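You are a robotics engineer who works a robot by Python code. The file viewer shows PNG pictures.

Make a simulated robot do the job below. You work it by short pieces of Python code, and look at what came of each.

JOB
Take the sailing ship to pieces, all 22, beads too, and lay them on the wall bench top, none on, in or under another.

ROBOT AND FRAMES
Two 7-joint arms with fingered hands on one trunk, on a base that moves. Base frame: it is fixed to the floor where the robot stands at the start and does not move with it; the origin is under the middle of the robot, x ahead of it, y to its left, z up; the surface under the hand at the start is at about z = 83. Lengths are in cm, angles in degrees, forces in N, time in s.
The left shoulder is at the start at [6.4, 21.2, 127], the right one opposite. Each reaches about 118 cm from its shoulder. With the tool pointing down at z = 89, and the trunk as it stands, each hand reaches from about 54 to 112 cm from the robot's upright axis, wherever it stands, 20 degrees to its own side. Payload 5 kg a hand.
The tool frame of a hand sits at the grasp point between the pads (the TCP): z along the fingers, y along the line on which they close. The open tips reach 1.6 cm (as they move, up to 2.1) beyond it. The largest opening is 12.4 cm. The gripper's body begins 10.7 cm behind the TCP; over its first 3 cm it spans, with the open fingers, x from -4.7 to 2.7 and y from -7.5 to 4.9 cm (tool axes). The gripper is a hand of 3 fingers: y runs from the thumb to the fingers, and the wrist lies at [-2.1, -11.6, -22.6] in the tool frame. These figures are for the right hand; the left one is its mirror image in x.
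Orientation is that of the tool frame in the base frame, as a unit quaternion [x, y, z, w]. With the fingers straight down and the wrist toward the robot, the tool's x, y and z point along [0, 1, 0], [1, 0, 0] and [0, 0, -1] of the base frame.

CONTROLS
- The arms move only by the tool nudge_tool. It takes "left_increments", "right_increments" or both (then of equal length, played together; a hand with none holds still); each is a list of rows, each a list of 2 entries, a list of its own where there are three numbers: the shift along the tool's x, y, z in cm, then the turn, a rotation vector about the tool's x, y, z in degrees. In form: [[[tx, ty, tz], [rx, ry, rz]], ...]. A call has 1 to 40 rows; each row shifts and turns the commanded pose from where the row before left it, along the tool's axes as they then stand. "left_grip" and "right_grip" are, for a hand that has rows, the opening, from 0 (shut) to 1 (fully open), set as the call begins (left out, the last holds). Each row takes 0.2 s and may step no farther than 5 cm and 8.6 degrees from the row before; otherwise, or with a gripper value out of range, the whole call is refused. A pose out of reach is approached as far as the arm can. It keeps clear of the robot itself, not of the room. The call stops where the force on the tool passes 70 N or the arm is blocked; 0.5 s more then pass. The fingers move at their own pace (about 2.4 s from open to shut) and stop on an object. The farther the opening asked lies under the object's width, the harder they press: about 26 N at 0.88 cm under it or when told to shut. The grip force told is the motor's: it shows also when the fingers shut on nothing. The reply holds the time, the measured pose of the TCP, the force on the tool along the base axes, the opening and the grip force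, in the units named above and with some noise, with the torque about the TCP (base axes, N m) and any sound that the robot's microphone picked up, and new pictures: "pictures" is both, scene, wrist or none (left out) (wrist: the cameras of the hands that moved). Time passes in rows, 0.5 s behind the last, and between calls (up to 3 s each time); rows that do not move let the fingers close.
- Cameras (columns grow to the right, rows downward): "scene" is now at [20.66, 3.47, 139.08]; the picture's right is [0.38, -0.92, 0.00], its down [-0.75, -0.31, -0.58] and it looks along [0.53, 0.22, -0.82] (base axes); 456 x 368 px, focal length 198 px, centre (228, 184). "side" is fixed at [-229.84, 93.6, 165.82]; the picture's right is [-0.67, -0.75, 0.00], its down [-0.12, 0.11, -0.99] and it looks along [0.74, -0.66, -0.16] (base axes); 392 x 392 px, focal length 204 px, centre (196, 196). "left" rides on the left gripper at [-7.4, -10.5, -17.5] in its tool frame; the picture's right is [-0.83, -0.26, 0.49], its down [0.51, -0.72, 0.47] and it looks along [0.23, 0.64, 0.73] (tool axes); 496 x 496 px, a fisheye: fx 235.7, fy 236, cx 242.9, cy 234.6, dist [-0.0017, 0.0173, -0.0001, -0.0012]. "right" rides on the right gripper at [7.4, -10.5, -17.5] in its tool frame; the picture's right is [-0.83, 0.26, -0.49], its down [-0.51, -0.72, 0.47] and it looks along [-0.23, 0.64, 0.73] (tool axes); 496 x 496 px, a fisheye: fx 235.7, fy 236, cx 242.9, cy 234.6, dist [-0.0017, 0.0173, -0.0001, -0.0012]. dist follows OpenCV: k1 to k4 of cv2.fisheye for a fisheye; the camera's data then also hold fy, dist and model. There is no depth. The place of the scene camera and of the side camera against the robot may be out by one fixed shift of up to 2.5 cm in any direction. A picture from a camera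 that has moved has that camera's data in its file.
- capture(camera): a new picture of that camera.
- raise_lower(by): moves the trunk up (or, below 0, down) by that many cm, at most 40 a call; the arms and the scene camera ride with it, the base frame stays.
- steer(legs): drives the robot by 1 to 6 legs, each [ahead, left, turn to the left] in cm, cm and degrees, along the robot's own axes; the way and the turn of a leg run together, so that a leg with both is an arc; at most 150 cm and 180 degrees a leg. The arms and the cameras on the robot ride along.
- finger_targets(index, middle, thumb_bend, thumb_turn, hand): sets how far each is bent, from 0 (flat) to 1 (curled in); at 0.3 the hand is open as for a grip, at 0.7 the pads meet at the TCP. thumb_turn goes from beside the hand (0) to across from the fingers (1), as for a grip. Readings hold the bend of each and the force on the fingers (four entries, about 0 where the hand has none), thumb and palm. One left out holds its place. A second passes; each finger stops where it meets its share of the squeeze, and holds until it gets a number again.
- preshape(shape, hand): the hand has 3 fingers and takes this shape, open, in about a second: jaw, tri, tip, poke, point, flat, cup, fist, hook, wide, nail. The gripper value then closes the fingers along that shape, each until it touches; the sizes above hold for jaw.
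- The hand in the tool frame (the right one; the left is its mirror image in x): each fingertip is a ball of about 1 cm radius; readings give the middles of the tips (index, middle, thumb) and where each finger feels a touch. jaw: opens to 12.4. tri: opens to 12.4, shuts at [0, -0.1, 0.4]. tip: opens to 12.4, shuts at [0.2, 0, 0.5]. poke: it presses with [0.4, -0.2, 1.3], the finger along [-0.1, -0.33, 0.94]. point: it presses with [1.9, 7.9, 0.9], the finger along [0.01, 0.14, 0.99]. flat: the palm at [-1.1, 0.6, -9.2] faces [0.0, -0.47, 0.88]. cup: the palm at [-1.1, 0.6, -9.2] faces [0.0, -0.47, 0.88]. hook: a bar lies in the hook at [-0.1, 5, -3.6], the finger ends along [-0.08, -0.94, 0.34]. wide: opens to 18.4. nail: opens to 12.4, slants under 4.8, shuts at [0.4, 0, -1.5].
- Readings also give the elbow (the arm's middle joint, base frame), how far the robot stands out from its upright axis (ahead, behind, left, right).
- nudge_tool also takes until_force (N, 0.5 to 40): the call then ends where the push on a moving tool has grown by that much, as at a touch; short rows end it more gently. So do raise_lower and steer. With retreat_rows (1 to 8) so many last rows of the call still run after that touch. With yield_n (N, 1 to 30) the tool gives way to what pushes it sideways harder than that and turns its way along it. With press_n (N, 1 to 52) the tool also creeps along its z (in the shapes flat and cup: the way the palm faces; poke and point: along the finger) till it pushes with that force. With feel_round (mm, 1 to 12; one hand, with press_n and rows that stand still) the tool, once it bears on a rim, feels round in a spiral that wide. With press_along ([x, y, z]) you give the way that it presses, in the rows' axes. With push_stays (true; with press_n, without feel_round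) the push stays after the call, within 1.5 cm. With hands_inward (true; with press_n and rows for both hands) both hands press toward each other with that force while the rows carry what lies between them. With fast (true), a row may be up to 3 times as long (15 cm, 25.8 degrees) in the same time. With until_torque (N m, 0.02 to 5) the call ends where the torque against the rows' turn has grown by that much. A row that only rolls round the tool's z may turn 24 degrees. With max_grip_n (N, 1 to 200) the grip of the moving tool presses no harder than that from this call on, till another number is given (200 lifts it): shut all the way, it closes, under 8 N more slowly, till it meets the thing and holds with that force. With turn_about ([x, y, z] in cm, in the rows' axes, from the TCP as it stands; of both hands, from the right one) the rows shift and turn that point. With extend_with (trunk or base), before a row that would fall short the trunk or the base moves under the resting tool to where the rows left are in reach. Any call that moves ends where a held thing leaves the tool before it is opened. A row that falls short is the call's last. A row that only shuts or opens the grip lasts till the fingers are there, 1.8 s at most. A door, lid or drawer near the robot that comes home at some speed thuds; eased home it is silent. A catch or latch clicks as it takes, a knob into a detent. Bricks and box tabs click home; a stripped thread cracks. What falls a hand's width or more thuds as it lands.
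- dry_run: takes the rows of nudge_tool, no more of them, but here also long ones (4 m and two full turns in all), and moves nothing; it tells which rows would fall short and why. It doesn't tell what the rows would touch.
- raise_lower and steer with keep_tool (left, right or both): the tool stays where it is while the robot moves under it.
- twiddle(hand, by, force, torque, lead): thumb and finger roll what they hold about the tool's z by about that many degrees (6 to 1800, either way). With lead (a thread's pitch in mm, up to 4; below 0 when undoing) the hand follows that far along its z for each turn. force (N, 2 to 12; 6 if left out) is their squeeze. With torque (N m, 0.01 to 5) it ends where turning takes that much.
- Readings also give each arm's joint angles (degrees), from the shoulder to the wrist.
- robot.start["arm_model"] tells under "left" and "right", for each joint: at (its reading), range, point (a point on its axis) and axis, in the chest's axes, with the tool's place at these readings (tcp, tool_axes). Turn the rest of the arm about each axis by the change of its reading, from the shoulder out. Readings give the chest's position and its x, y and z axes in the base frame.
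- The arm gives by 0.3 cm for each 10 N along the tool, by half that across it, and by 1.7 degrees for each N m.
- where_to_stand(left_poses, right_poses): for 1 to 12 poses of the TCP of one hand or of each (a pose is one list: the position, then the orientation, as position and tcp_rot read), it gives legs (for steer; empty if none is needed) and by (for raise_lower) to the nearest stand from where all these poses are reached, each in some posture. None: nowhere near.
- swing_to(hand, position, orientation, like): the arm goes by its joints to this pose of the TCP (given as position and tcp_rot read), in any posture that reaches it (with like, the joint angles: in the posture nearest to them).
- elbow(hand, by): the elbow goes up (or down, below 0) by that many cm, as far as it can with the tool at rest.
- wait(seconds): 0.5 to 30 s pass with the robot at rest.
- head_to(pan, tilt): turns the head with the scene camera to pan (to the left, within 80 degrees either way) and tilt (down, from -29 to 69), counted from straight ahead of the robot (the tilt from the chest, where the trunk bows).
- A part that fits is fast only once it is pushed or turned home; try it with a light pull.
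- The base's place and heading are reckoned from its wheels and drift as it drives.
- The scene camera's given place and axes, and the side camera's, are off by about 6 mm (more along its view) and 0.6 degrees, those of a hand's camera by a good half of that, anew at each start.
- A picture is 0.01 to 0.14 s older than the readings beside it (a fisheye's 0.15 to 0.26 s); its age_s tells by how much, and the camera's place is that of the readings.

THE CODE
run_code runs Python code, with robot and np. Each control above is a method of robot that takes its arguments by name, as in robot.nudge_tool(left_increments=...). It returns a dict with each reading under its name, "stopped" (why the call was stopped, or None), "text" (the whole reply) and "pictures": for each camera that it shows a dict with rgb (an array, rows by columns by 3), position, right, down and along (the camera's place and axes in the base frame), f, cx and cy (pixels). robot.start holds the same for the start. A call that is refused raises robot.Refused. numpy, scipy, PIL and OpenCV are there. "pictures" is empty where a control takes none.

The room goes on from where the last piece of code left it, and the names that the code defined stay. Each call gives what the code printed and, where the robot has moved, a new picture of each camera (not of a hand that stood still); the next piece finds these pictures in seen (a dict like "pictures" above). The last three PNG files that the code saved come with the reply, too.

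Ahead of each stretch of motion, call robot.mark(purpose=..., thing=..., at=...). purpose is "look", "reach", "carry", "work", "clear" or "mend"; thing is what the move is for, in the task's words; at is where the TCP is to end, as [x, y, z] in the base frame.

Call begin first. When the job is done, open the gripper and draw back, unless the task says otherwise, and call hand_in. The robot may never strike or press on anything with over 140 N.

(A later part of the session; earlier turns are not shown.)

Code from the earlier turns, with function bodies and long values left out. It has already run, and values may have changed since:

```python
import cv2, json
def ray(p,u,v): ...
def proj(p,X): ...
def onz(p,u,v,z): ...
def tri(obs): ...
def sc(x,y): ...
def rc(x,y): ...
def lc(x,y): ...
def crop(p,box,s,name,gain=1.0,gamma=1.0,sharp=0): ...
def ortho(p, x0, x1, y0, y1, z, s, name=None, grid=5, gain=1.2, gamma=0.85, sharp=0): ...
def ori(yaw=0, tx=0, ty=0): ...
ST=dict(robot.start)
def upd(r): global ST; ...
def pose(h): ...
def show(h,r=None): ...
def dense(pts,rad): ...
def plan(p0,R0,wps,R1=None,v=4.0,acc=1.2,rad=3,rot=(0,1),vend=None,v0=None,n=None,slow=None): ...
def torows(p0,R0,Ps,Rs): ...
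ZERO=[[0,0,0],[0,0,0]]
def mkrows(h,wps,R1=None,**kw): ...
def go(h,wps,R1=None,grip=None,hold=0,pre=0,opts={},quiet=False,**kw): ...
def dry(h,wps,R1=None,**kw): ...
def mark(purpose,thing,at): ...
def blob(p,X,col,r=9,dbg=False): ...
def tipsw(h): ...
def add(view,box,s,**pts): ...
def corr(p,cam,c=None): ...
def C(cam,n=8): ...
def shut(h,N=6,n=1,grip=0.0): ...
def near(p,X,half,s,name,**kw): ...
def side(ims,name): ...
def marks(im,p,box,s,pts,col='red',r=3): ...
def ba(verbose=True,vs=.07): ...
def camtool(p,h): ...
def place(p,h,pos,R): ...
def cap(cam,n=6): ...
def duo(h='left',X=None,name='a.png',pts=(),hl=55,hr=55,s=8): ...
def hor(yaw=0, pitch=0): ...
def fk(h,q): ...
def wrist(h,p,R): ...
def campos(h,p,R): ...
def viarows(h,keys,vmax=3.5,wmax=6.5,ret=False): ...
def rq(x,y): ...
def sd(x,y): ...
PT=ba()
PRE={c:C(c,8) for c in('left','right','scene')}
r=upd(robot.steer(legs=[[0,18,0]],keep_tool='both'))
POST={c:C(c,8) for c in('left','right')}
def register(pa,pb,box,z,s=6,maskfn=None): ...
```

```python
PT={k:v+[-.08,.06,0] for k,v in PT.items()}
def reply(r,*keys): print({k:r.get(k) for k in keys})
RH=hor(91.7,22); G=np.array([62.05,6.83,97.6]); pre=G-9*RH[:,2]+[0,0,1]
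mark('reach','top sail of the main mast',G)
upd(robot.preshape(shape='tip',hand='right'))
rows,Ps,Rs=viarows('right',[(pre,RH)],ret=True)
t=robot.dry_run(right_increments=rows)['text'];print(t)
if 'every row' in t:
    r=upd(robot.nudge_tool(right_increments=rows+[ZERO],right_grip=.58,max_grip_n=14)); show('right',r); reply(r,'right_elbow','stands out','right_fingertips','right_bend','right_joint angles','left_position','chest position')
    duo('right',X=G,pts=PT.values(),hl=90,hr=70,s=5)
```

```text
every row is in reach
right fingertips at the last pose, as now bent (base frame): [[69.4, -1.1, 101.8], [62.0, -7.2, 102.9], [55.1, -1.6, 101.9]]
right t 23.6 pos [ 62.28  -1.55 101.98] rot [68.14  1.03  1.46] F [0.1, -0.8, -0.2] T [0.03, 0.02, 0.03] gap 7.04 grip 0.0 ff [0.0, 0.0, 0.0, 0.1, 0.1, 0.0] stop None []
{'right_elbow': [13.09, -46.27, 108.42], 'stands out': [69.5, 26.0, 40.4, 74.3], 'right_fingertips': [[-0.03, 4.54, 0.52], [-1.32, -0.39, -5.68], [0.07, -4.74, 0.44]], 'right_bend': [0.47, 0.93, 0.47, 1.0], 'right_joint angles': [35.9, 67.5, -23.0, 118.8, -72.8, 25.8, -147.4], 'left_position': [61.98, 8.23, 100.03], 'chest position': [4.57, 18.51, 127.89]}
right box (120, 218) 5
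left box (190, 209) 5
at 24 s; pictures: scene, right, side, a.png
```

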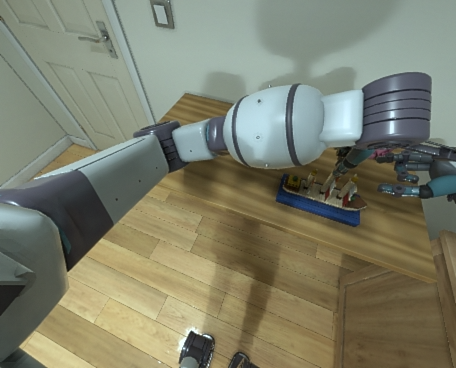

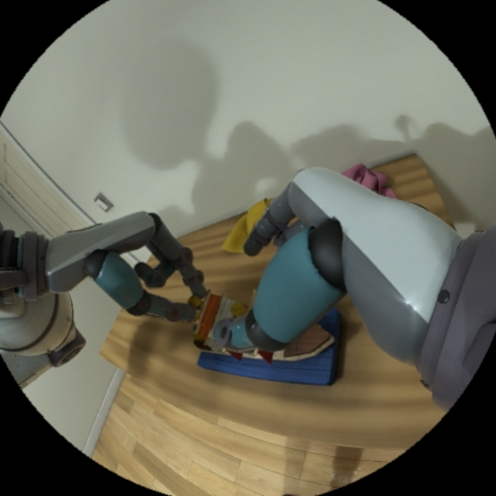

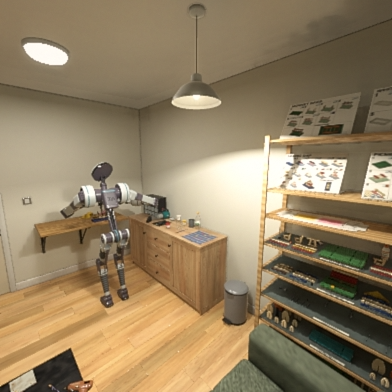

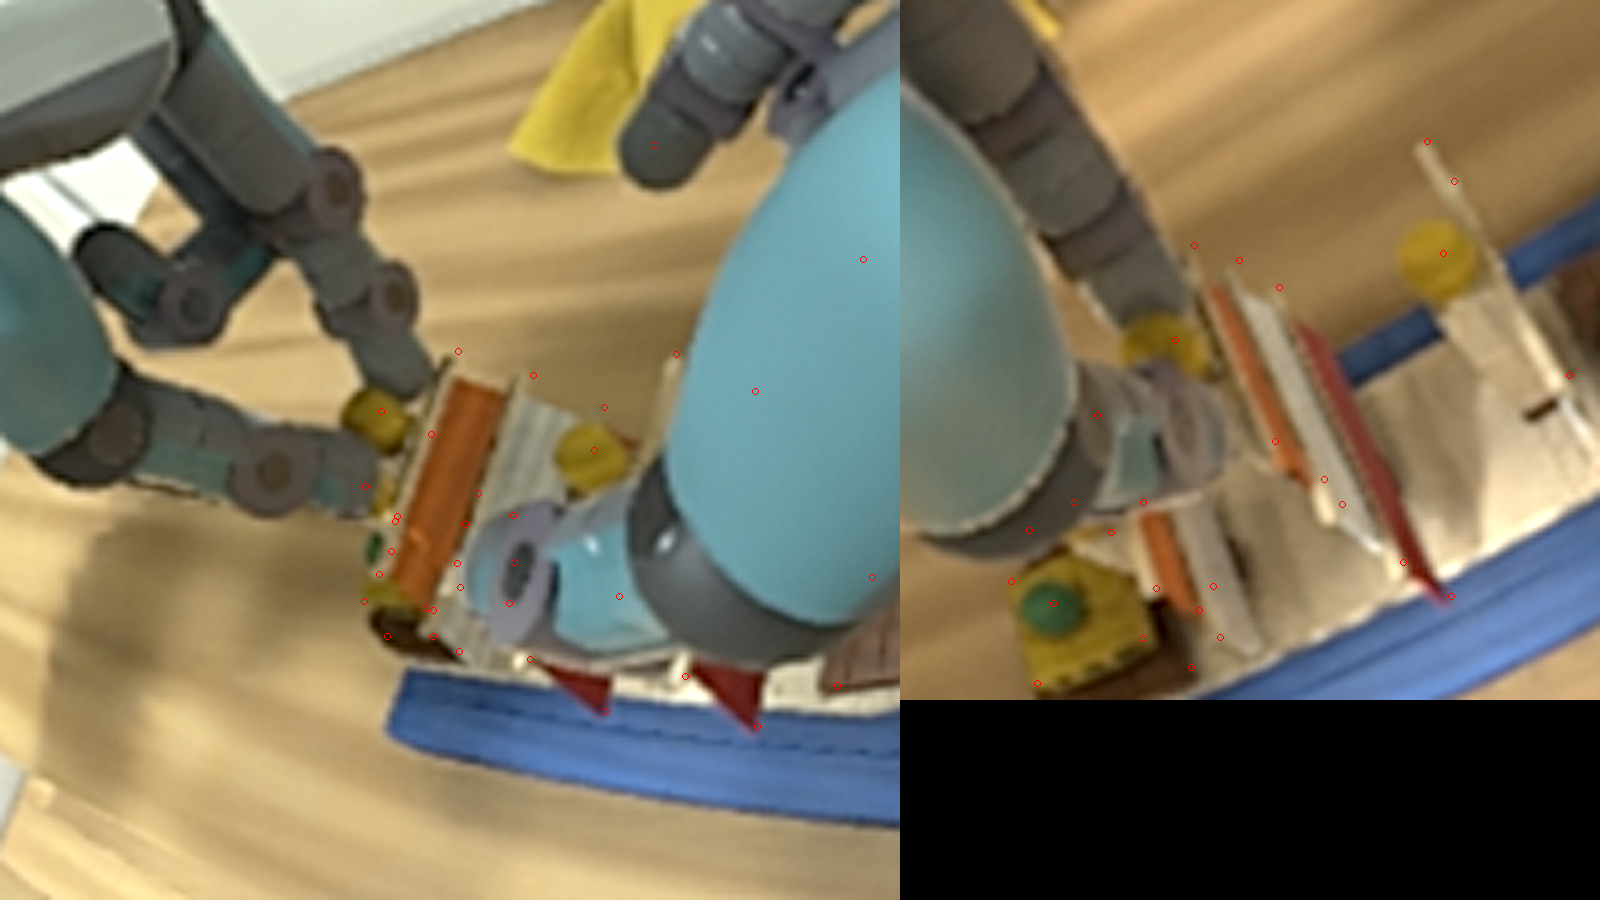

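```python
Rf=C('right',10)
def rf(x,y): return (Rf,120+x/5-.5,218+y/5-.5)
def ony(p,u,v,y):
    o,d=ray(p,u,v); return o+d*(y-o[1])/d[1]
def onx(p,u,v,x):
    o,d=ray(p,u,v); return o+d*(x-o[0])/d[0]
pl=pose('left')[0]
for n,px,dy in(('midDIP',(190,305),.4),('midtip',(110,258),1.3),('idxDIP',(395,298),-1.1),('idxPIP',(340,190),-1.1),('thIP',(272,475),-1.1),('thMP',(120,432),-1.1)):
    print(n,ony(*rf(*px),pl[1]+dy)-pl)
Lf=C('left',10)
def lf(x,y): return (Lf,190+(x-900)/5-.5,209+y/5-.5)
print('fore',tri([rf(592,458),lf(1437,260)]),PT['fore'])
print('m1bn',tri([rf(606,715),lf(1446,606)]),PT['m1bn'])
print('gs',tri([rf(375,547),lf(1051,607)]),PT['gs'])
print('m3bn',tri([rf(418,606),lf(1310,490)]),PT['m3bn'])
print('m3f',tri([rf(447,360),lf(1188,258)]),PT['m3f'])
print('m2f',tri([rf(520,380),lf(1228,270)]),PT['m2f'])
for px in((455,378),(502,393),(392,578),(418,606)): print(px,ony(*rf(*px),7.15))
r=upd(robot.finger_targets(hand='right',middle=0.3)); reply(r,'right_fingertips','right_bend','right_shape','right_finger_gap')
```

```text
midDIP [-0.22  0.4   4.89]
midtip [-0.2   1.3   6.85]
idxDIP [ 2.63 -1.1   0.83]
idxPIP [ 3.94 -1.1   3.55]
thIP [-2.92 -1.1   1.86]
thMP [-4.06 -1.1   5.56]
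fore (array([62.28,  2.85, 96.93]), array([0.06, 0.06])) [62.31  2.65 97.1 ]
m1bn (array([58.02,  7.18, 88.76]), array([0.02, 0.02])) [58.07  6.86 89.16]
gs (array([61.53, 16.21, 91.87]), array([0.08, 0.08])) [61.94 16.74 90.78]
m3bn (array([58.61,  6.82, 97.15]), array([0.53, 0.53])) [59.62  6.84 96.22]
m3f (array([64.2 ,  7.13, 98.68]), array([0.02, 0.02])) [64.49  6.95 98.56]
m2f (array([65.13,  7.18, 96.16]), array([0.03, 0.03])) [65.33  6.9  95.99]
(455, 378) [63.92  7.15 98.21]
(502, 393) [64.44  7.15 96.59]
(392, 578) [58.5   7.15 97.69]
(418, 606) [58.22  7.15 96.64]
{'right_fingertips': [[0.1, 4.59, 0.48], [-1.46, 0.05, -4.11], [0.07, -4.74, 0.44]], 'right_bend': [0.46, 0.85, 0.47, 1.0], 'right_shape': 'fingers', 'right_finger_gap': 7.73}
at 25 s; pictures: scene, right, side
```

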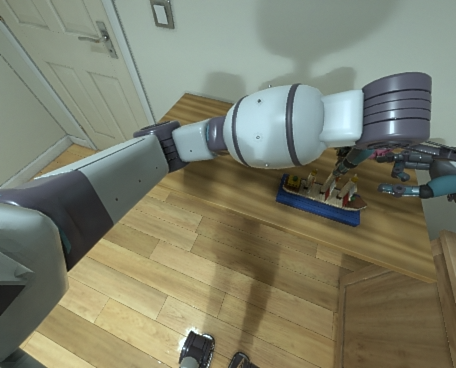

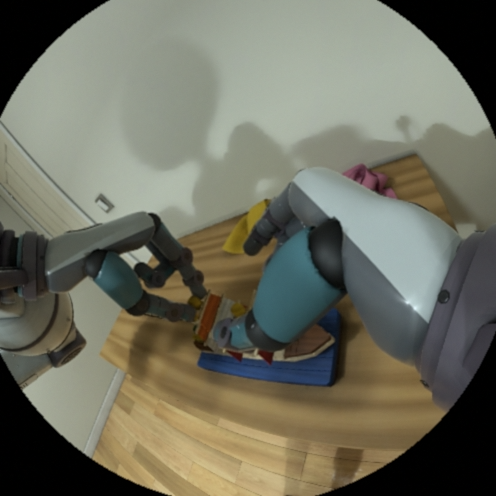

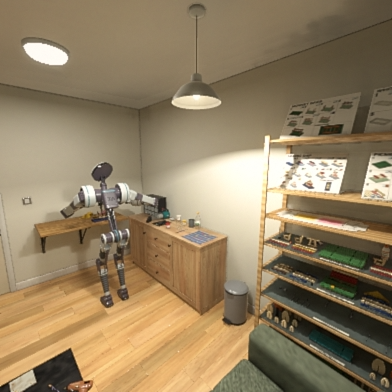

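```python
print(ST['text'])
q=C('right',6); crop(q,(200,150,340,330),6,'a.png',1.5,.8,1)
q=C('scene',6); crop(q,(320,125,456,235),7,'b.png',1.5,.8,.6)
```

```text
time_s: 24.8
left_position: [61.98, 8.23, 100.03]
left_tcp_rot: [0.71, 0.704, 0.0, 0.0]
left_ft_force: [-0.9, 0.1, -0.4]
left_mean force: [0.25, 0.03, -0.02]
left_wrist_torque: [-0.04, 0.0, 0.0]
left_finger_gap: 0.85
left_grasp_force: 4.1
left_shape: tip
left_bend: [0.65, 0.99, 0.67, 1.0]
left_finger forces: [5.5, 0.0, 0.1, 0.0, 5.5, 0.0]
left_fingertips: [[-0.32, 1.33, 0.63], [1.32, -0.26, -6.91], [-0.05, -1.58, 0.42]]
left_touch: [[-0.21, 0.66, 0.6], -, [-0.16, -0.82, 0.3]]
left_joint angles: [83.1, 17.0, -64.2, 118.9, 29.0, -110.5, 73.0]
left_elbow: [47.05, 50.69, 104.37]
right_position: [62.29, -1.57, 101.99]
right_tcp_rot: [0.577, 0.595, 0.39, -0.401]
right_ft_force: [0.0, -0.4, 0.0]
right_mean force: [0.07, 0.17, -0.16]
right_wrist_torque: [0.02, -0.02, 0.0]
right_finger_gap: 7.73
right_grasp_force: 0.1
right_shape: fingers
right_bend: [0.46, 0.85, 0.47, 1.0]
right_finger forces: [0.0, 0.1, 0.1, 0.0, 0.0, 0.0]
right_fingertips: [[0.1, 4.59, 0.48], [-1.46, 0.05, -4.11], [0.07, -4.74, 0.44]]
right_joint angles: [35.9, 67.6, -23.0, 118.8, -72.9, 25.8, -147.4]
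right_elbow: [13.51, -46.46, 108.68]
trunk travel left (down, up): [-46.2, 10.2]
robot x, y, heading: [-0.13, 18.63, -0.0]
stands out: [69.6, 26.0, 40.4, 74.3]
chest position: [4.57, 18.51, 127.89]
chest axes: [[0.9107, -0.0018, -0.4131], [0.0019, 1.0, 0.0], [0.4131, -0.0008, 0.9107]]
head pan, tilt: [22.6, 54.6]
at 25 s; pictures: a.png, b.png
```

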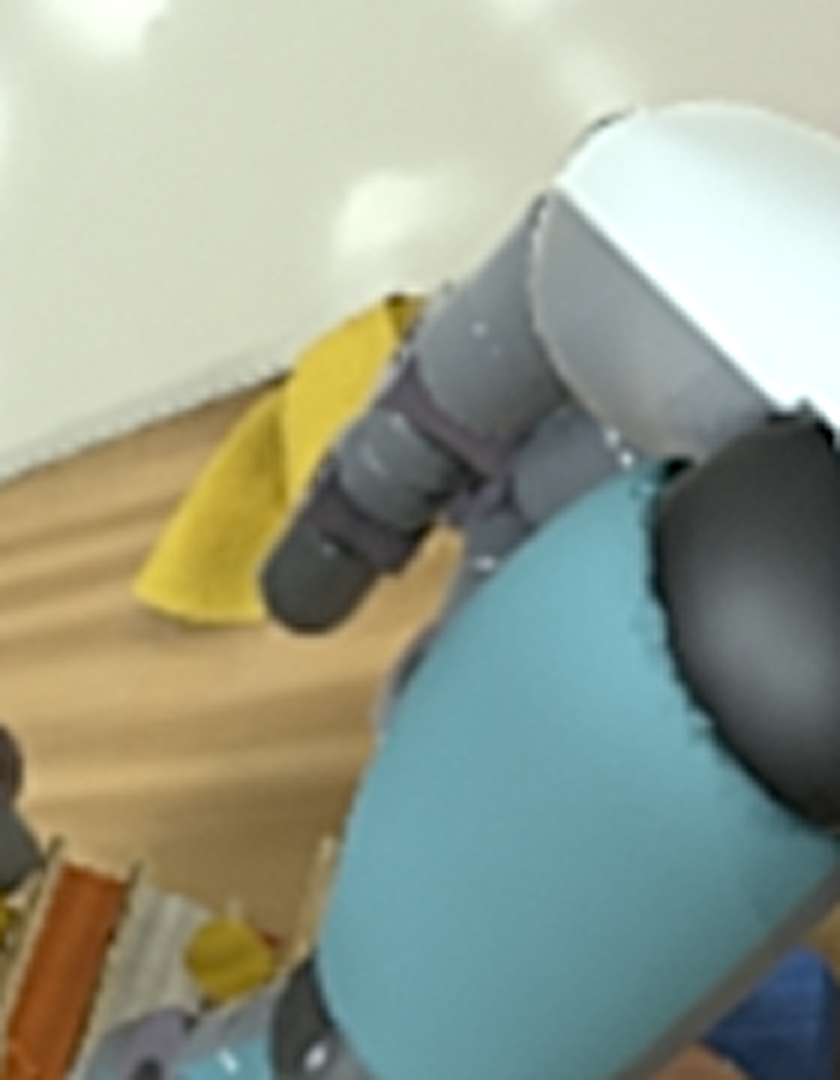

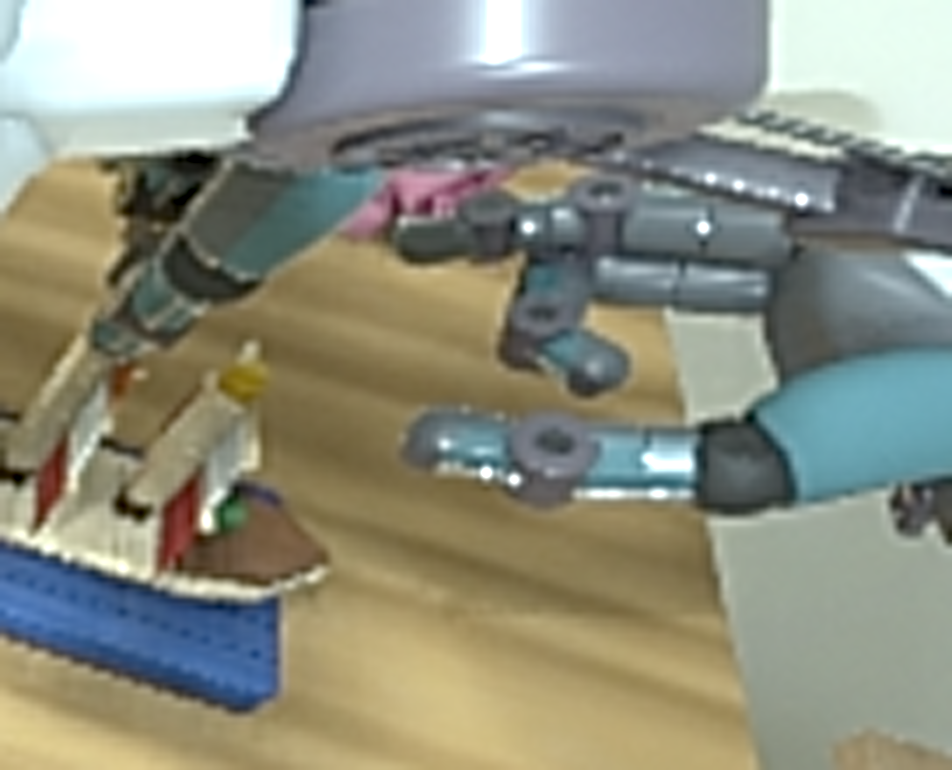

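```python
def both(lrows,rrows,**kw):
    n=max(len(lrows),len(rrows)); r=upd(robot.nudge_tool(left_increments=lrows+[ZERO]*(n-len(lrows)),right_increments=rrows+[ZERO]*(n-len(rrows)),**kw)); show('left',r);show('right',r); return r
r=both(mkrows('left',[[62.15,7.9,100.05]],ori(),v=.15),mkrows('right',[G-6*RH[:,2]+[0,0,1]],RH,v=.6))
reply(r,'right_fingertips','right_bend','right_shape','right_finger_gap')
```

```text
left t 26.6 pos [ 62.2    7.83 100.1 ] rot [ 0.    0.   -0.16] F [-0.1, -0.3, 1.0] T [-0.03, -0.01, -0.02] gap 0.67 grip 4.9 ff [5.5, 0.1, 0.0, 0.1, 5.3, 0.0] stop None []
right t 26.6 pos [ 62.25   1.53 100.83] rot [68.03  0.95  1.55] F [0.0, 0.3, -0.1] T [-0.01, 0.0, 0.04] gap 7.74 grip 0.1 ff [0.1, 0.0, 0.0, 0.0, 0.0, 0.0] stop None []
{'right_fingertips': [[0.12, 4.56, 0.48], [-1.53, 2.64, -1.66], [0.07, -4.74, 0.44]], 'right_bend': [0.46, 0.71, 0.49, 1.0], 'right_shape': 'fingers', 'right_finger_gap': 7.74}
at 27 s; pictures: scene, right, left, side
```

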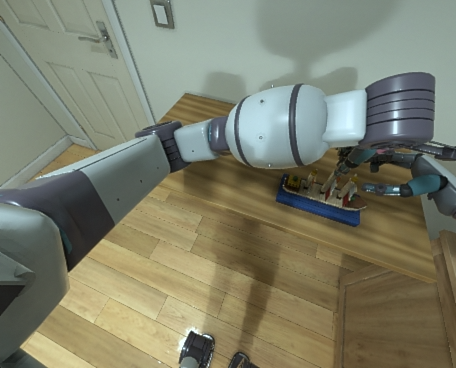

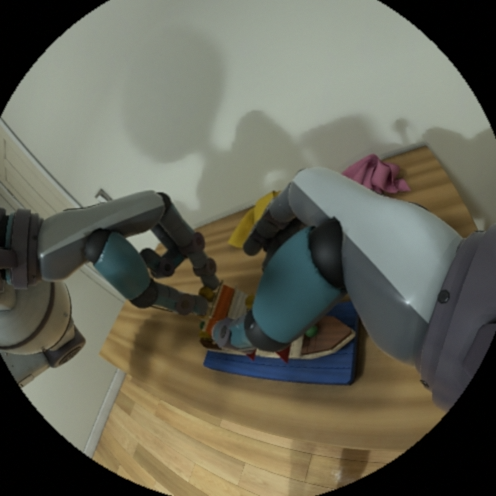

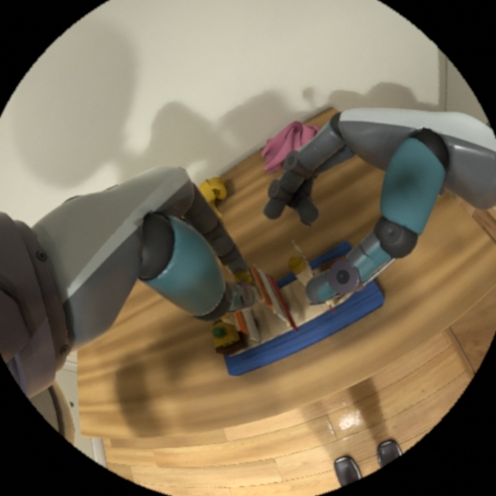

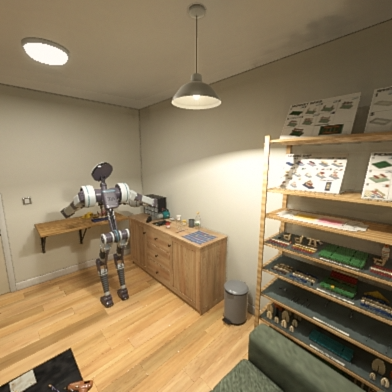

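```python
G=np.array([62.2,6.58,97.6])
r=go('right',[G-2.5*RH[:,2]+[0,0,.5],G],RH,v=.6,acc=.3,rad=1.5,hold=1)
reply(r,'right_fingertips','right_bend','left_fingertips','left_position'); print(tipsw('right'))
duo('right',X=G,pts=[PT[k] for k in('m3f','m3n','m3bn','m2f','m2n','main','fore')],hl=65,hr=65,s=7)
```

```text
right t 29.7 pos [62.13  6.37 97.61] rot [68.03  0.95  1.55] F [1.2, 0.0, 0.3] T [-0.01, -0.01, -0.03] gap 7.78 grip 0.2 ff [0.1, 0.0, 0.0, 0.0, 0.0, 0.1] stop None []
{'right_fingertips': [[0.07, 4.61, 0.48], [-1.65, 6.23, 0.2], [0.0, -4.7, 0.3]], 'right_bend': [0.46, 0.37, 0.46, 0.99], 'left_fingertips': [[-0.32, 1.33, 0.63], [1.32, -0.26, -6.91], [0.02, -1.79, 0.39]], 'left_position': [62.2, 7.83, 100.09]}
[[66.72  6.98 97.5 ]
 [68.37  6.12 96.01]
 [57.42  6.51 97.49]]
right box (174, 216) 7
left box (195, 216) 7
at 30 s; pictures: scene, right, side, a.png
```

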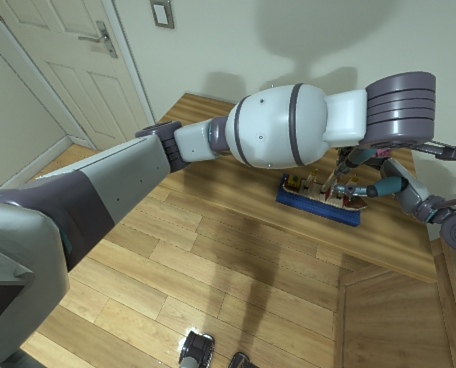

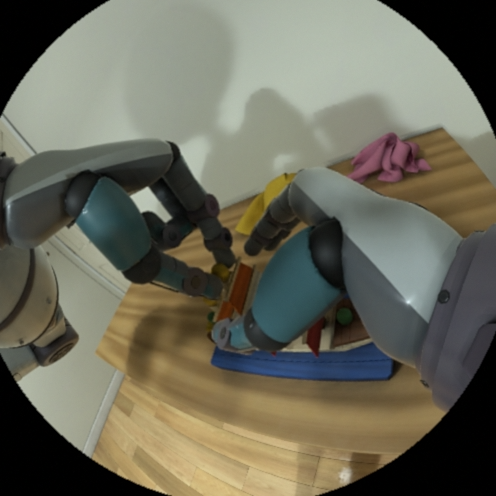

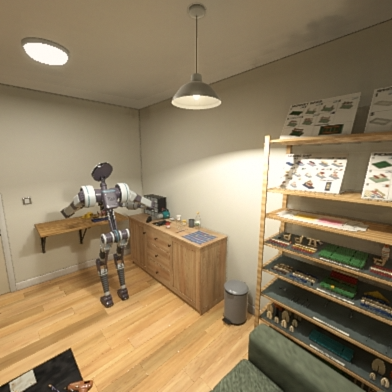

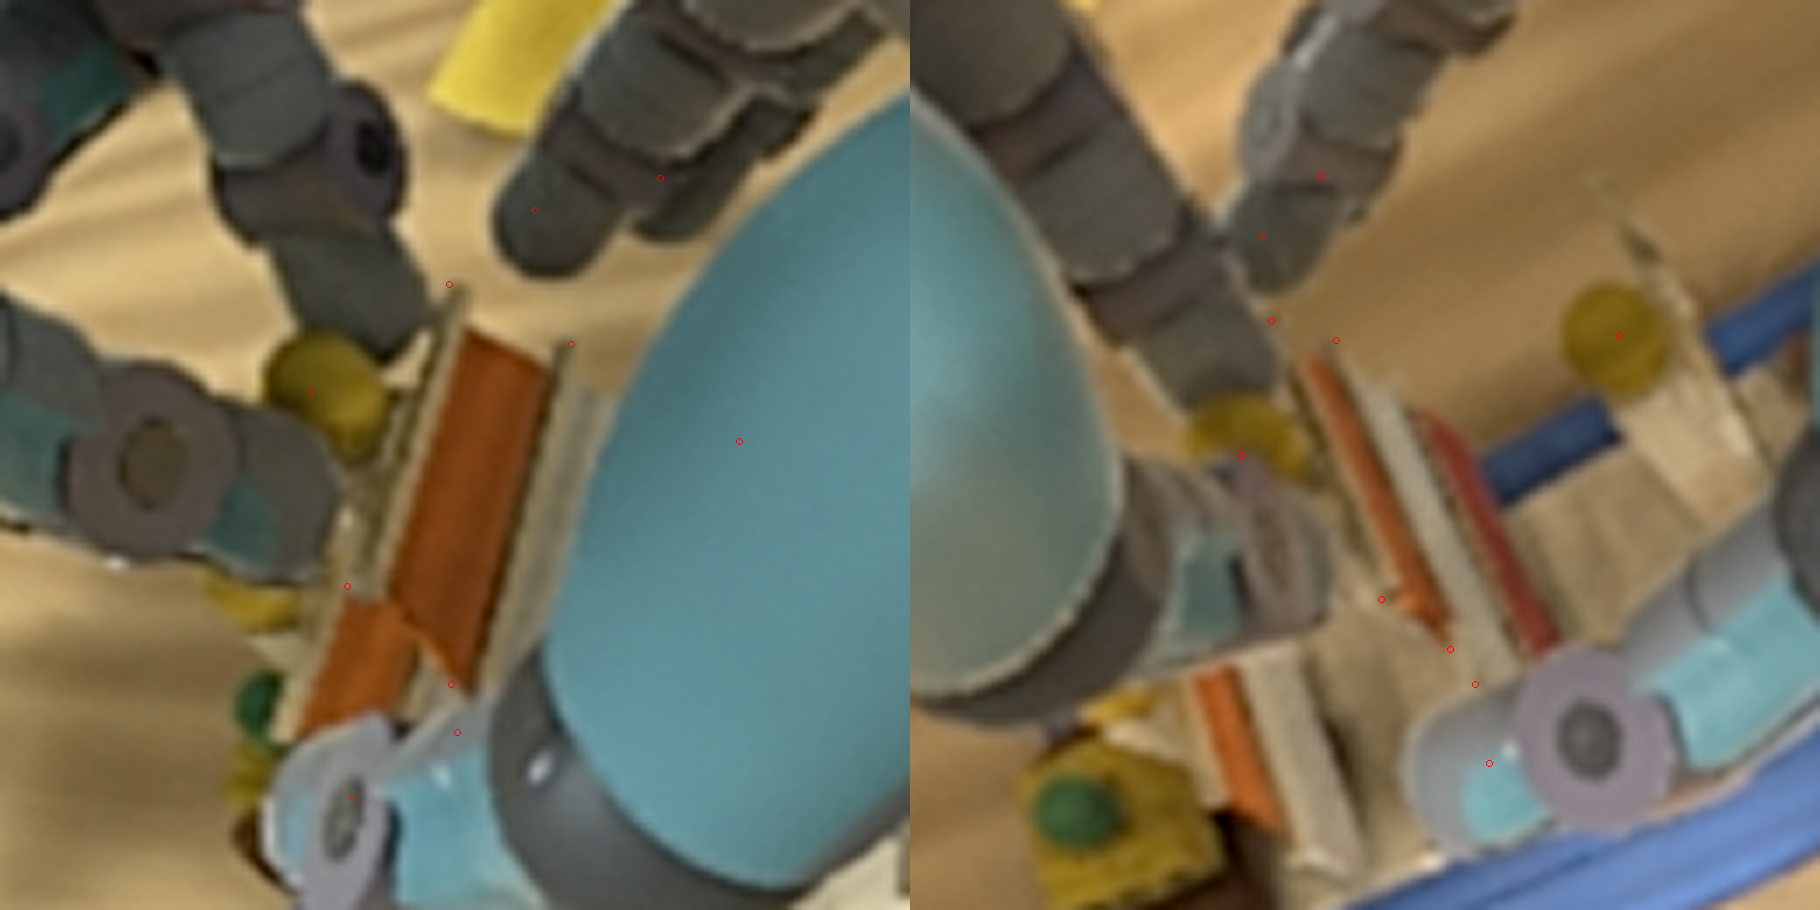

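```python
r=go('right',[pose('right')[0]+[0.03,.27,0]],v=.3,quiet=True)
r=upd(robot.finger_targets(hand='right',index=0.64,thumb_bend=0.64)); show('right',r); reply(r,'right_fingertips','right_bend','right_touch'); print(tipsw('right'))
duo('right',X=G,pts=[PT[k] for k in('m3f','m3n','m3bn','m2f','m2n','main','fore')],hl=65,hr=65,s=7)
```

```text
right t 31.8 pos [62.15  6.77 97.56] rot [67.85  0.95  1.46] F [0.0, 3.6, 0.0] T [-0.04, -0.09, 0.03] gap 2.23 grip 5.5 ff [4.0, 0.0, 0.0, 0.0, 6.2, 0.0] stop None []
{'right_fingertips': [[0.9, 2.44, 0.51], [-1.65, 7.07, 0.3], [0.38, -1.31, 0.21]], 'right_bend': [0.6, 0.3, 0.66, 1.0], 'right_touch': [[0.77, 3.0, -1.15], None, [0.42, -1.78, -1.44]]}
[[64.57  7.65 98.2 ]
 [69.23  6.63 95.92]
 [60.83  7.07 97.83]]
right box (177, 215) 7
left box (195, 216) 7
at 35 s; pictures: scene, right, side, a.png
```

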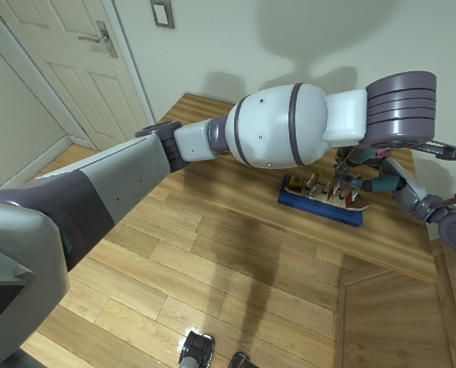

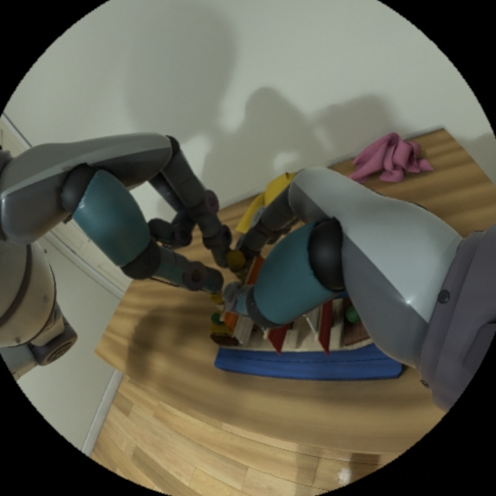

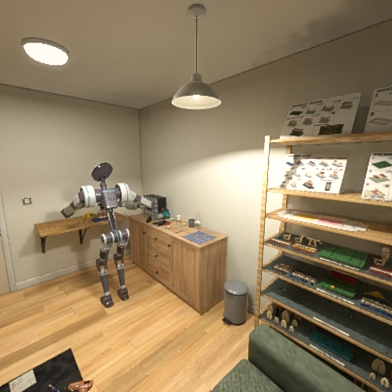

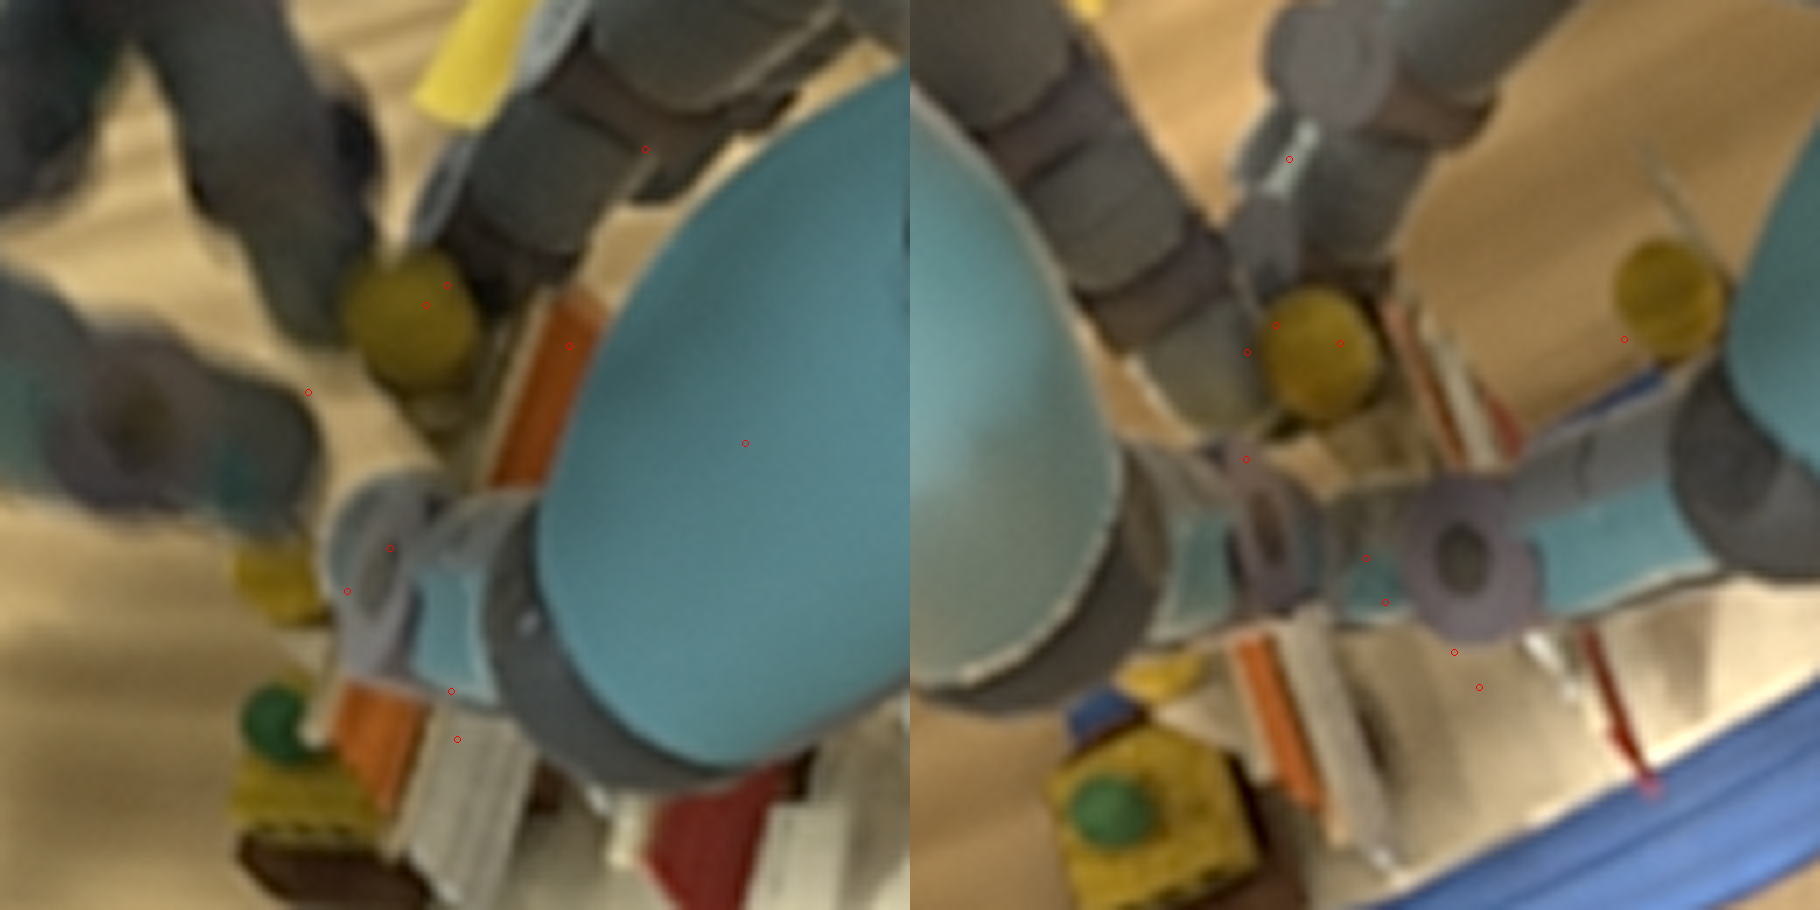

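```python
mark('mend','main mast',pose('right')[0])
r=upd(robot.wait(seconds=0.5)); print(r['text'])
Rg=C('right',10);Lg=C('left',10);Sg=C('scene',10)
marks(crop(Rg,(170,200,420,390),5,None,1.8,.8,1),Rg,(170,200),5,list(tipsw('right'))+list(tipsw('left')),'cyan').save('a.png')
marks(crop(Lg,(195,200,405,385),6,None,1.5,.8,1),Lg,(195,200),6,list(tipsw('right'))+list(tipsw('left')),'cyan').save('b.png')
crop(Sg,(270,140,400,235),9,'c.png',1.7,.8,.6)
```

```text
time_s: 35.8
left_position: [62.13, 7.92, 100.39]
left_tcp_rot: [0.708, 0.706, 0.0, 0.001]
left_ft_force: [-0.5, 0.4, 4.4]
left_mean force: [1.65, 0.17, 7.68]
left_wrist_torque: [-0.03, 0.17, 0.0]
left_finger_gap: 0.56
left_grasp_force: 0.2
left_shape: tip
left_bend: [0.68, 0.93, 0.68, 1.0]
left_finger forces: [0.1, 0.0, 0.1, 0.0, 0.0, 0.0]
left_fingertips: [[-0.34, 1.21, 0.57], [1.28, -0.45, -5.72], [-0.05, -1.23, 0.32]]
left_touch: [[-0.66, 1.35, 1.27], -, -]
left_joint angles: [83.4, 16.5, -64.1, 118.4, 28.8, -110.9, 73.2]
left_elbow: [47.3, 50.25, 104.15]
right_position: [62.13, 6.6, 97.45]
right_tcp_rot: [0.577, 0.597, 0.39, -0.399]
right_ft_force: [-1.5, 1.2, -0.1]
right_mean force: [-2.44, 1.99, -0.84]
right_wrist_torque: [0.08, -0.06, -0.05]
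right_finger_gap: 1.52
right_grasp_force: 3.3
right_shape: fingers
right_bend: [0.65, 0.3, 0.66, 1.0]
right_finger forces: [2.3, 0.0, 0.0, 0.0, 3.7, 0.1]
right_fingertips: [[0.93, 1.79, 0.53], [-1.65, 7.07, 0.3], [0.42, -1.19, 0.2]]
right_touch: [[0.43, 2.86, -1.41], -, [0.3, -1.51, -1.47]]
right_joint angles: [42.2, 60.4, -34.8, 120.6, -97.0, 22.2, -129.3]
right_elbow: [16.58, -43.28, 103.77]
trunk travel left (down, up): [-46.2, 10.2]
robot x, y, heading: [-0.12, 18.64, -0.0]
stands out: [71.9, 26.0, 40.0, 71.3]
chest position: [4.45, 18.67, 127.83]
chest axes: [[0.9105, -0.0019, -0.4135], [0.0019, 1.0, -0.0004], [0.4135, -0.0004, 0.9105]]
head pan, tilt: [22.6, 54.6]
at 39 s; pictures: scene, side, a.png, b.png, c.png
```

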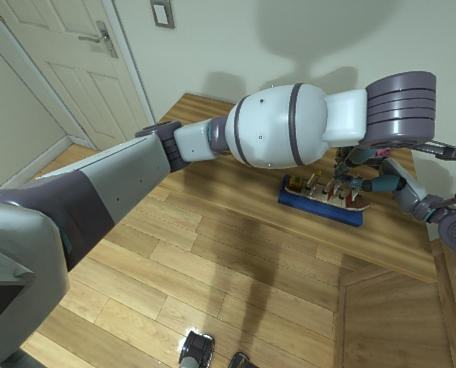

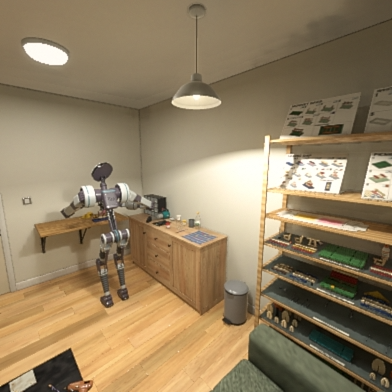

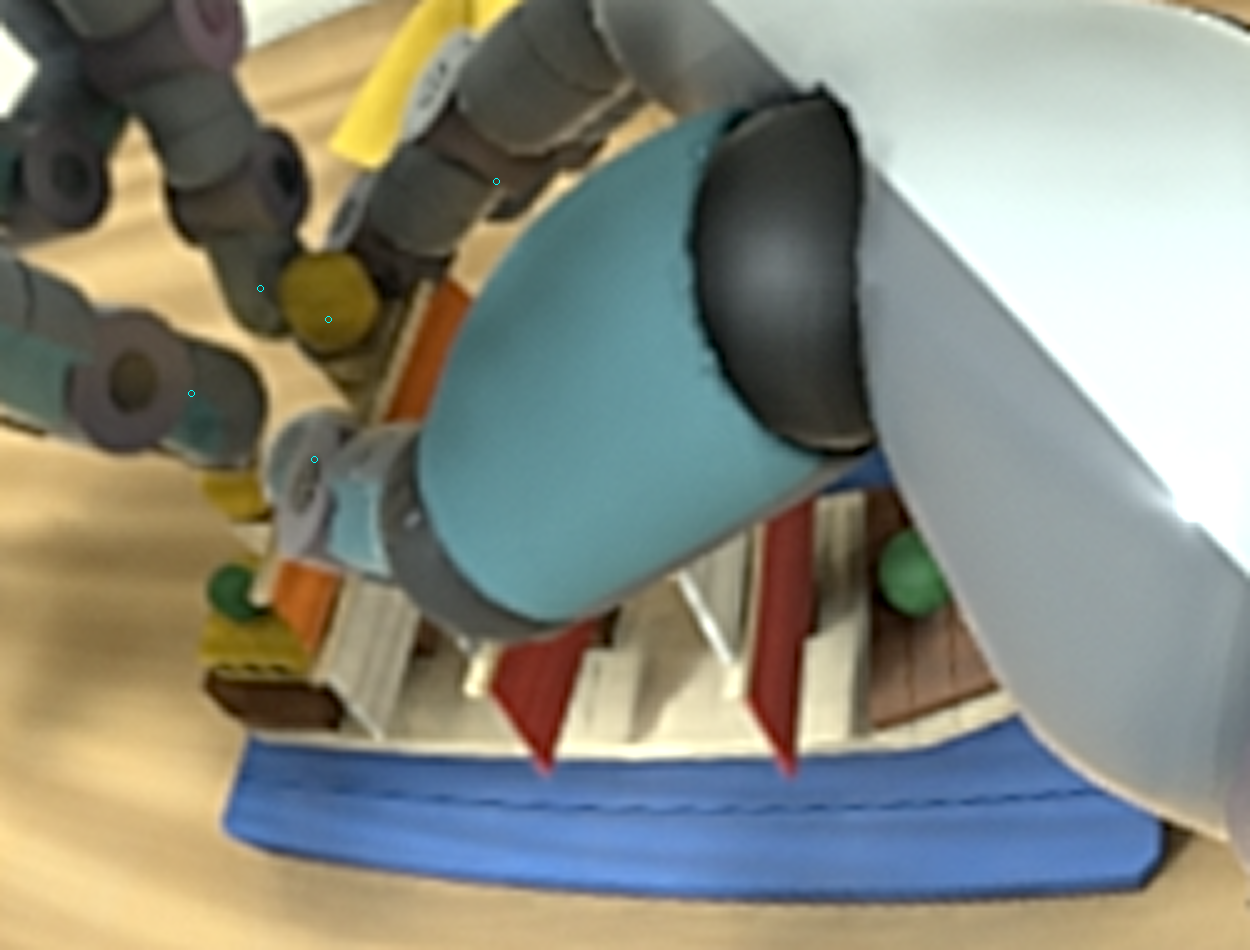

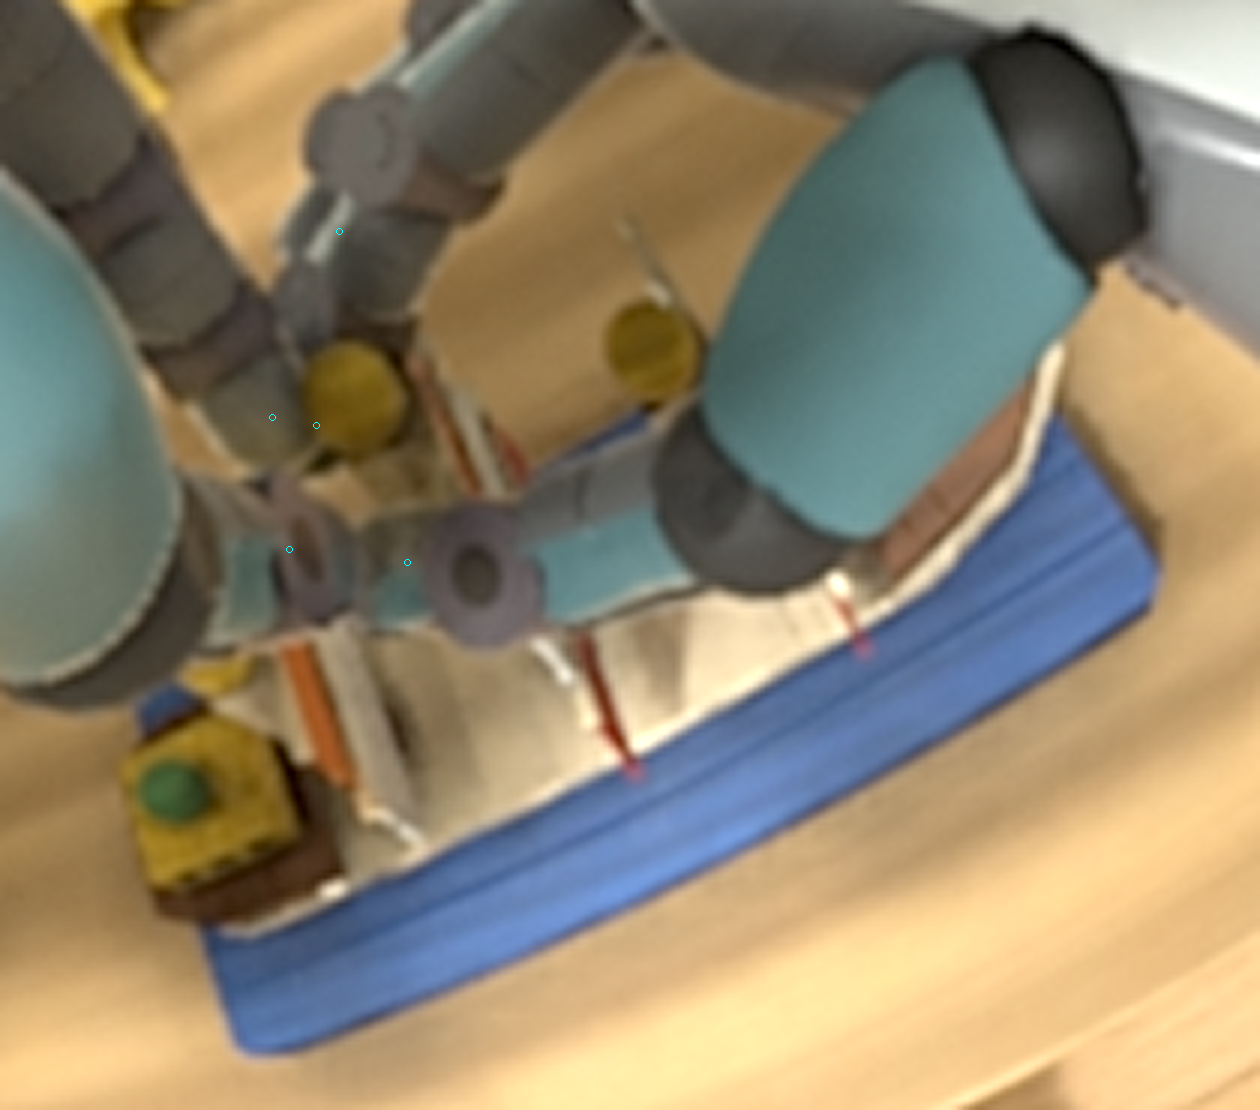

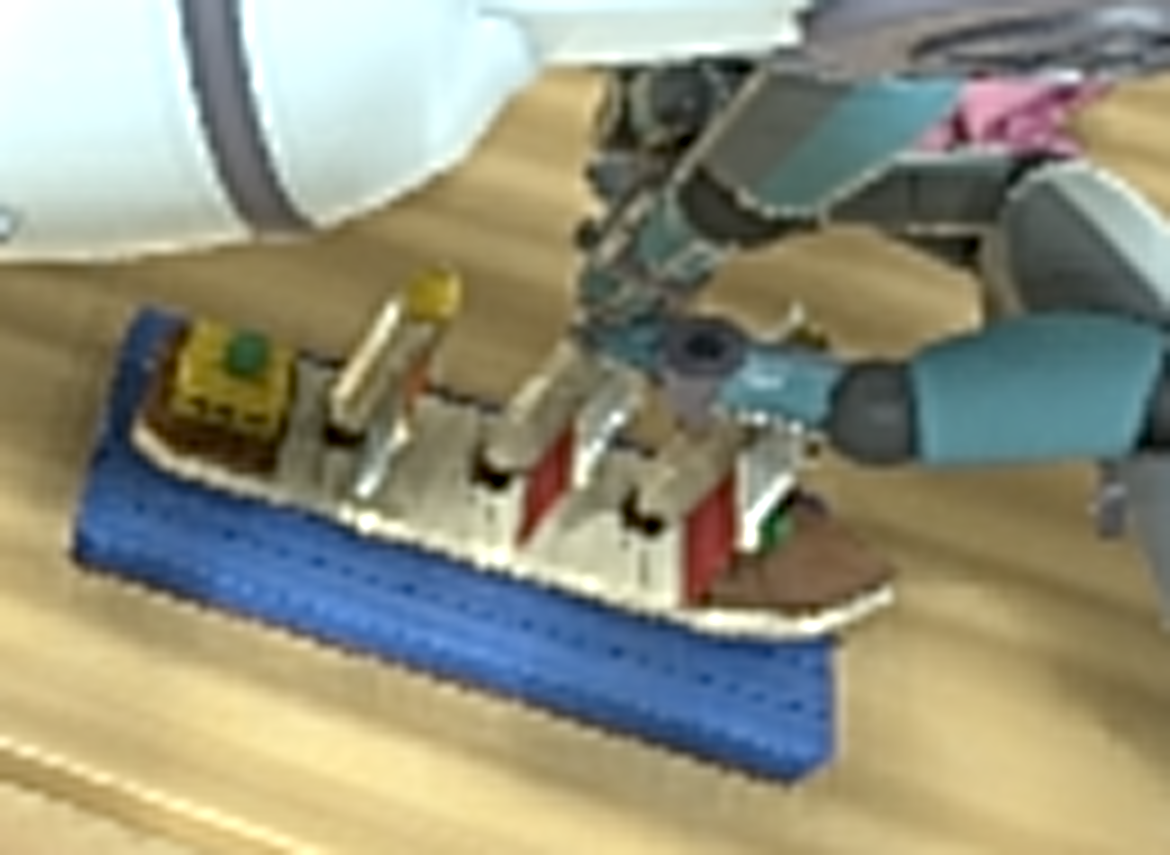

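```python
mark('mend','bead on the main mast',[62.1,8.4,103.5])
r=go('left',[[62.1,8.4,103.5]],ori(),grip=.3,v=1,acc=.5,hold=2); show('right',r); reply(r,'left_mean force','right_mean force','right_fingertips','right_touch','right_bend')
Rg=C('right',10);Lg=C('left',10);Sg=C('scene',10)
marks(crop(Rg,(170,200,420,390),5,None,1.8,.8,1),Rg,(170,200),5,list(tipsw('right'))+list(tipsw('left')),'cyan').save('a.png')
marks(crop(Lg,(195,200,405,385),6,None,1.5,.8,1),Lg,(195,200),6,list(tipsw('right'))+list(tipsw('left')),'cyan').save('b.png')
crop(Sg,(270,140,400,235),9,'c.png',1.7,.8,.6)
```

```text
left t 40.1 pos [ 62.17   8.39 103.32] rot [ 0.    0.   -0.16] F [0.2, -0.4, 0.1] T [-0.06, 0.01, -0.02] gap 3.81 grip 0.0 ff [0.1, 0.0, 0.0, 0.1, 0.1, 0.0] stop None []
right t 40.1 pos [62.2   6.71 97.62] rot [67.91  0.86  1.63] F [-1.7, 2.0, 0.1] T [0.0, -0.05, 0.0] gap 1.47 grip 2.2 ff [1.8, 0.0, 0.0, 0.0, 2.9, 0.0] stop None []
{'left_mean force': [-0.05, 0.21, -0.01], 'right_mean force': [-1.35, 2.7, 0.71], 'right_fingertips': [[0.85, 1.8, 0.39], [-1.65, 7.07, 0.3], [0.33, -1.1, 0.28]], 'right_touch': [[0.5, 2.88, -1.21], None, [0.42, -1.47, -1.4]], 'right_bend': [0.65, 0.3, 0.65, 1.0]}
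at 40 s; pictures: scene, left, side, a.png, b.png, c.png
```

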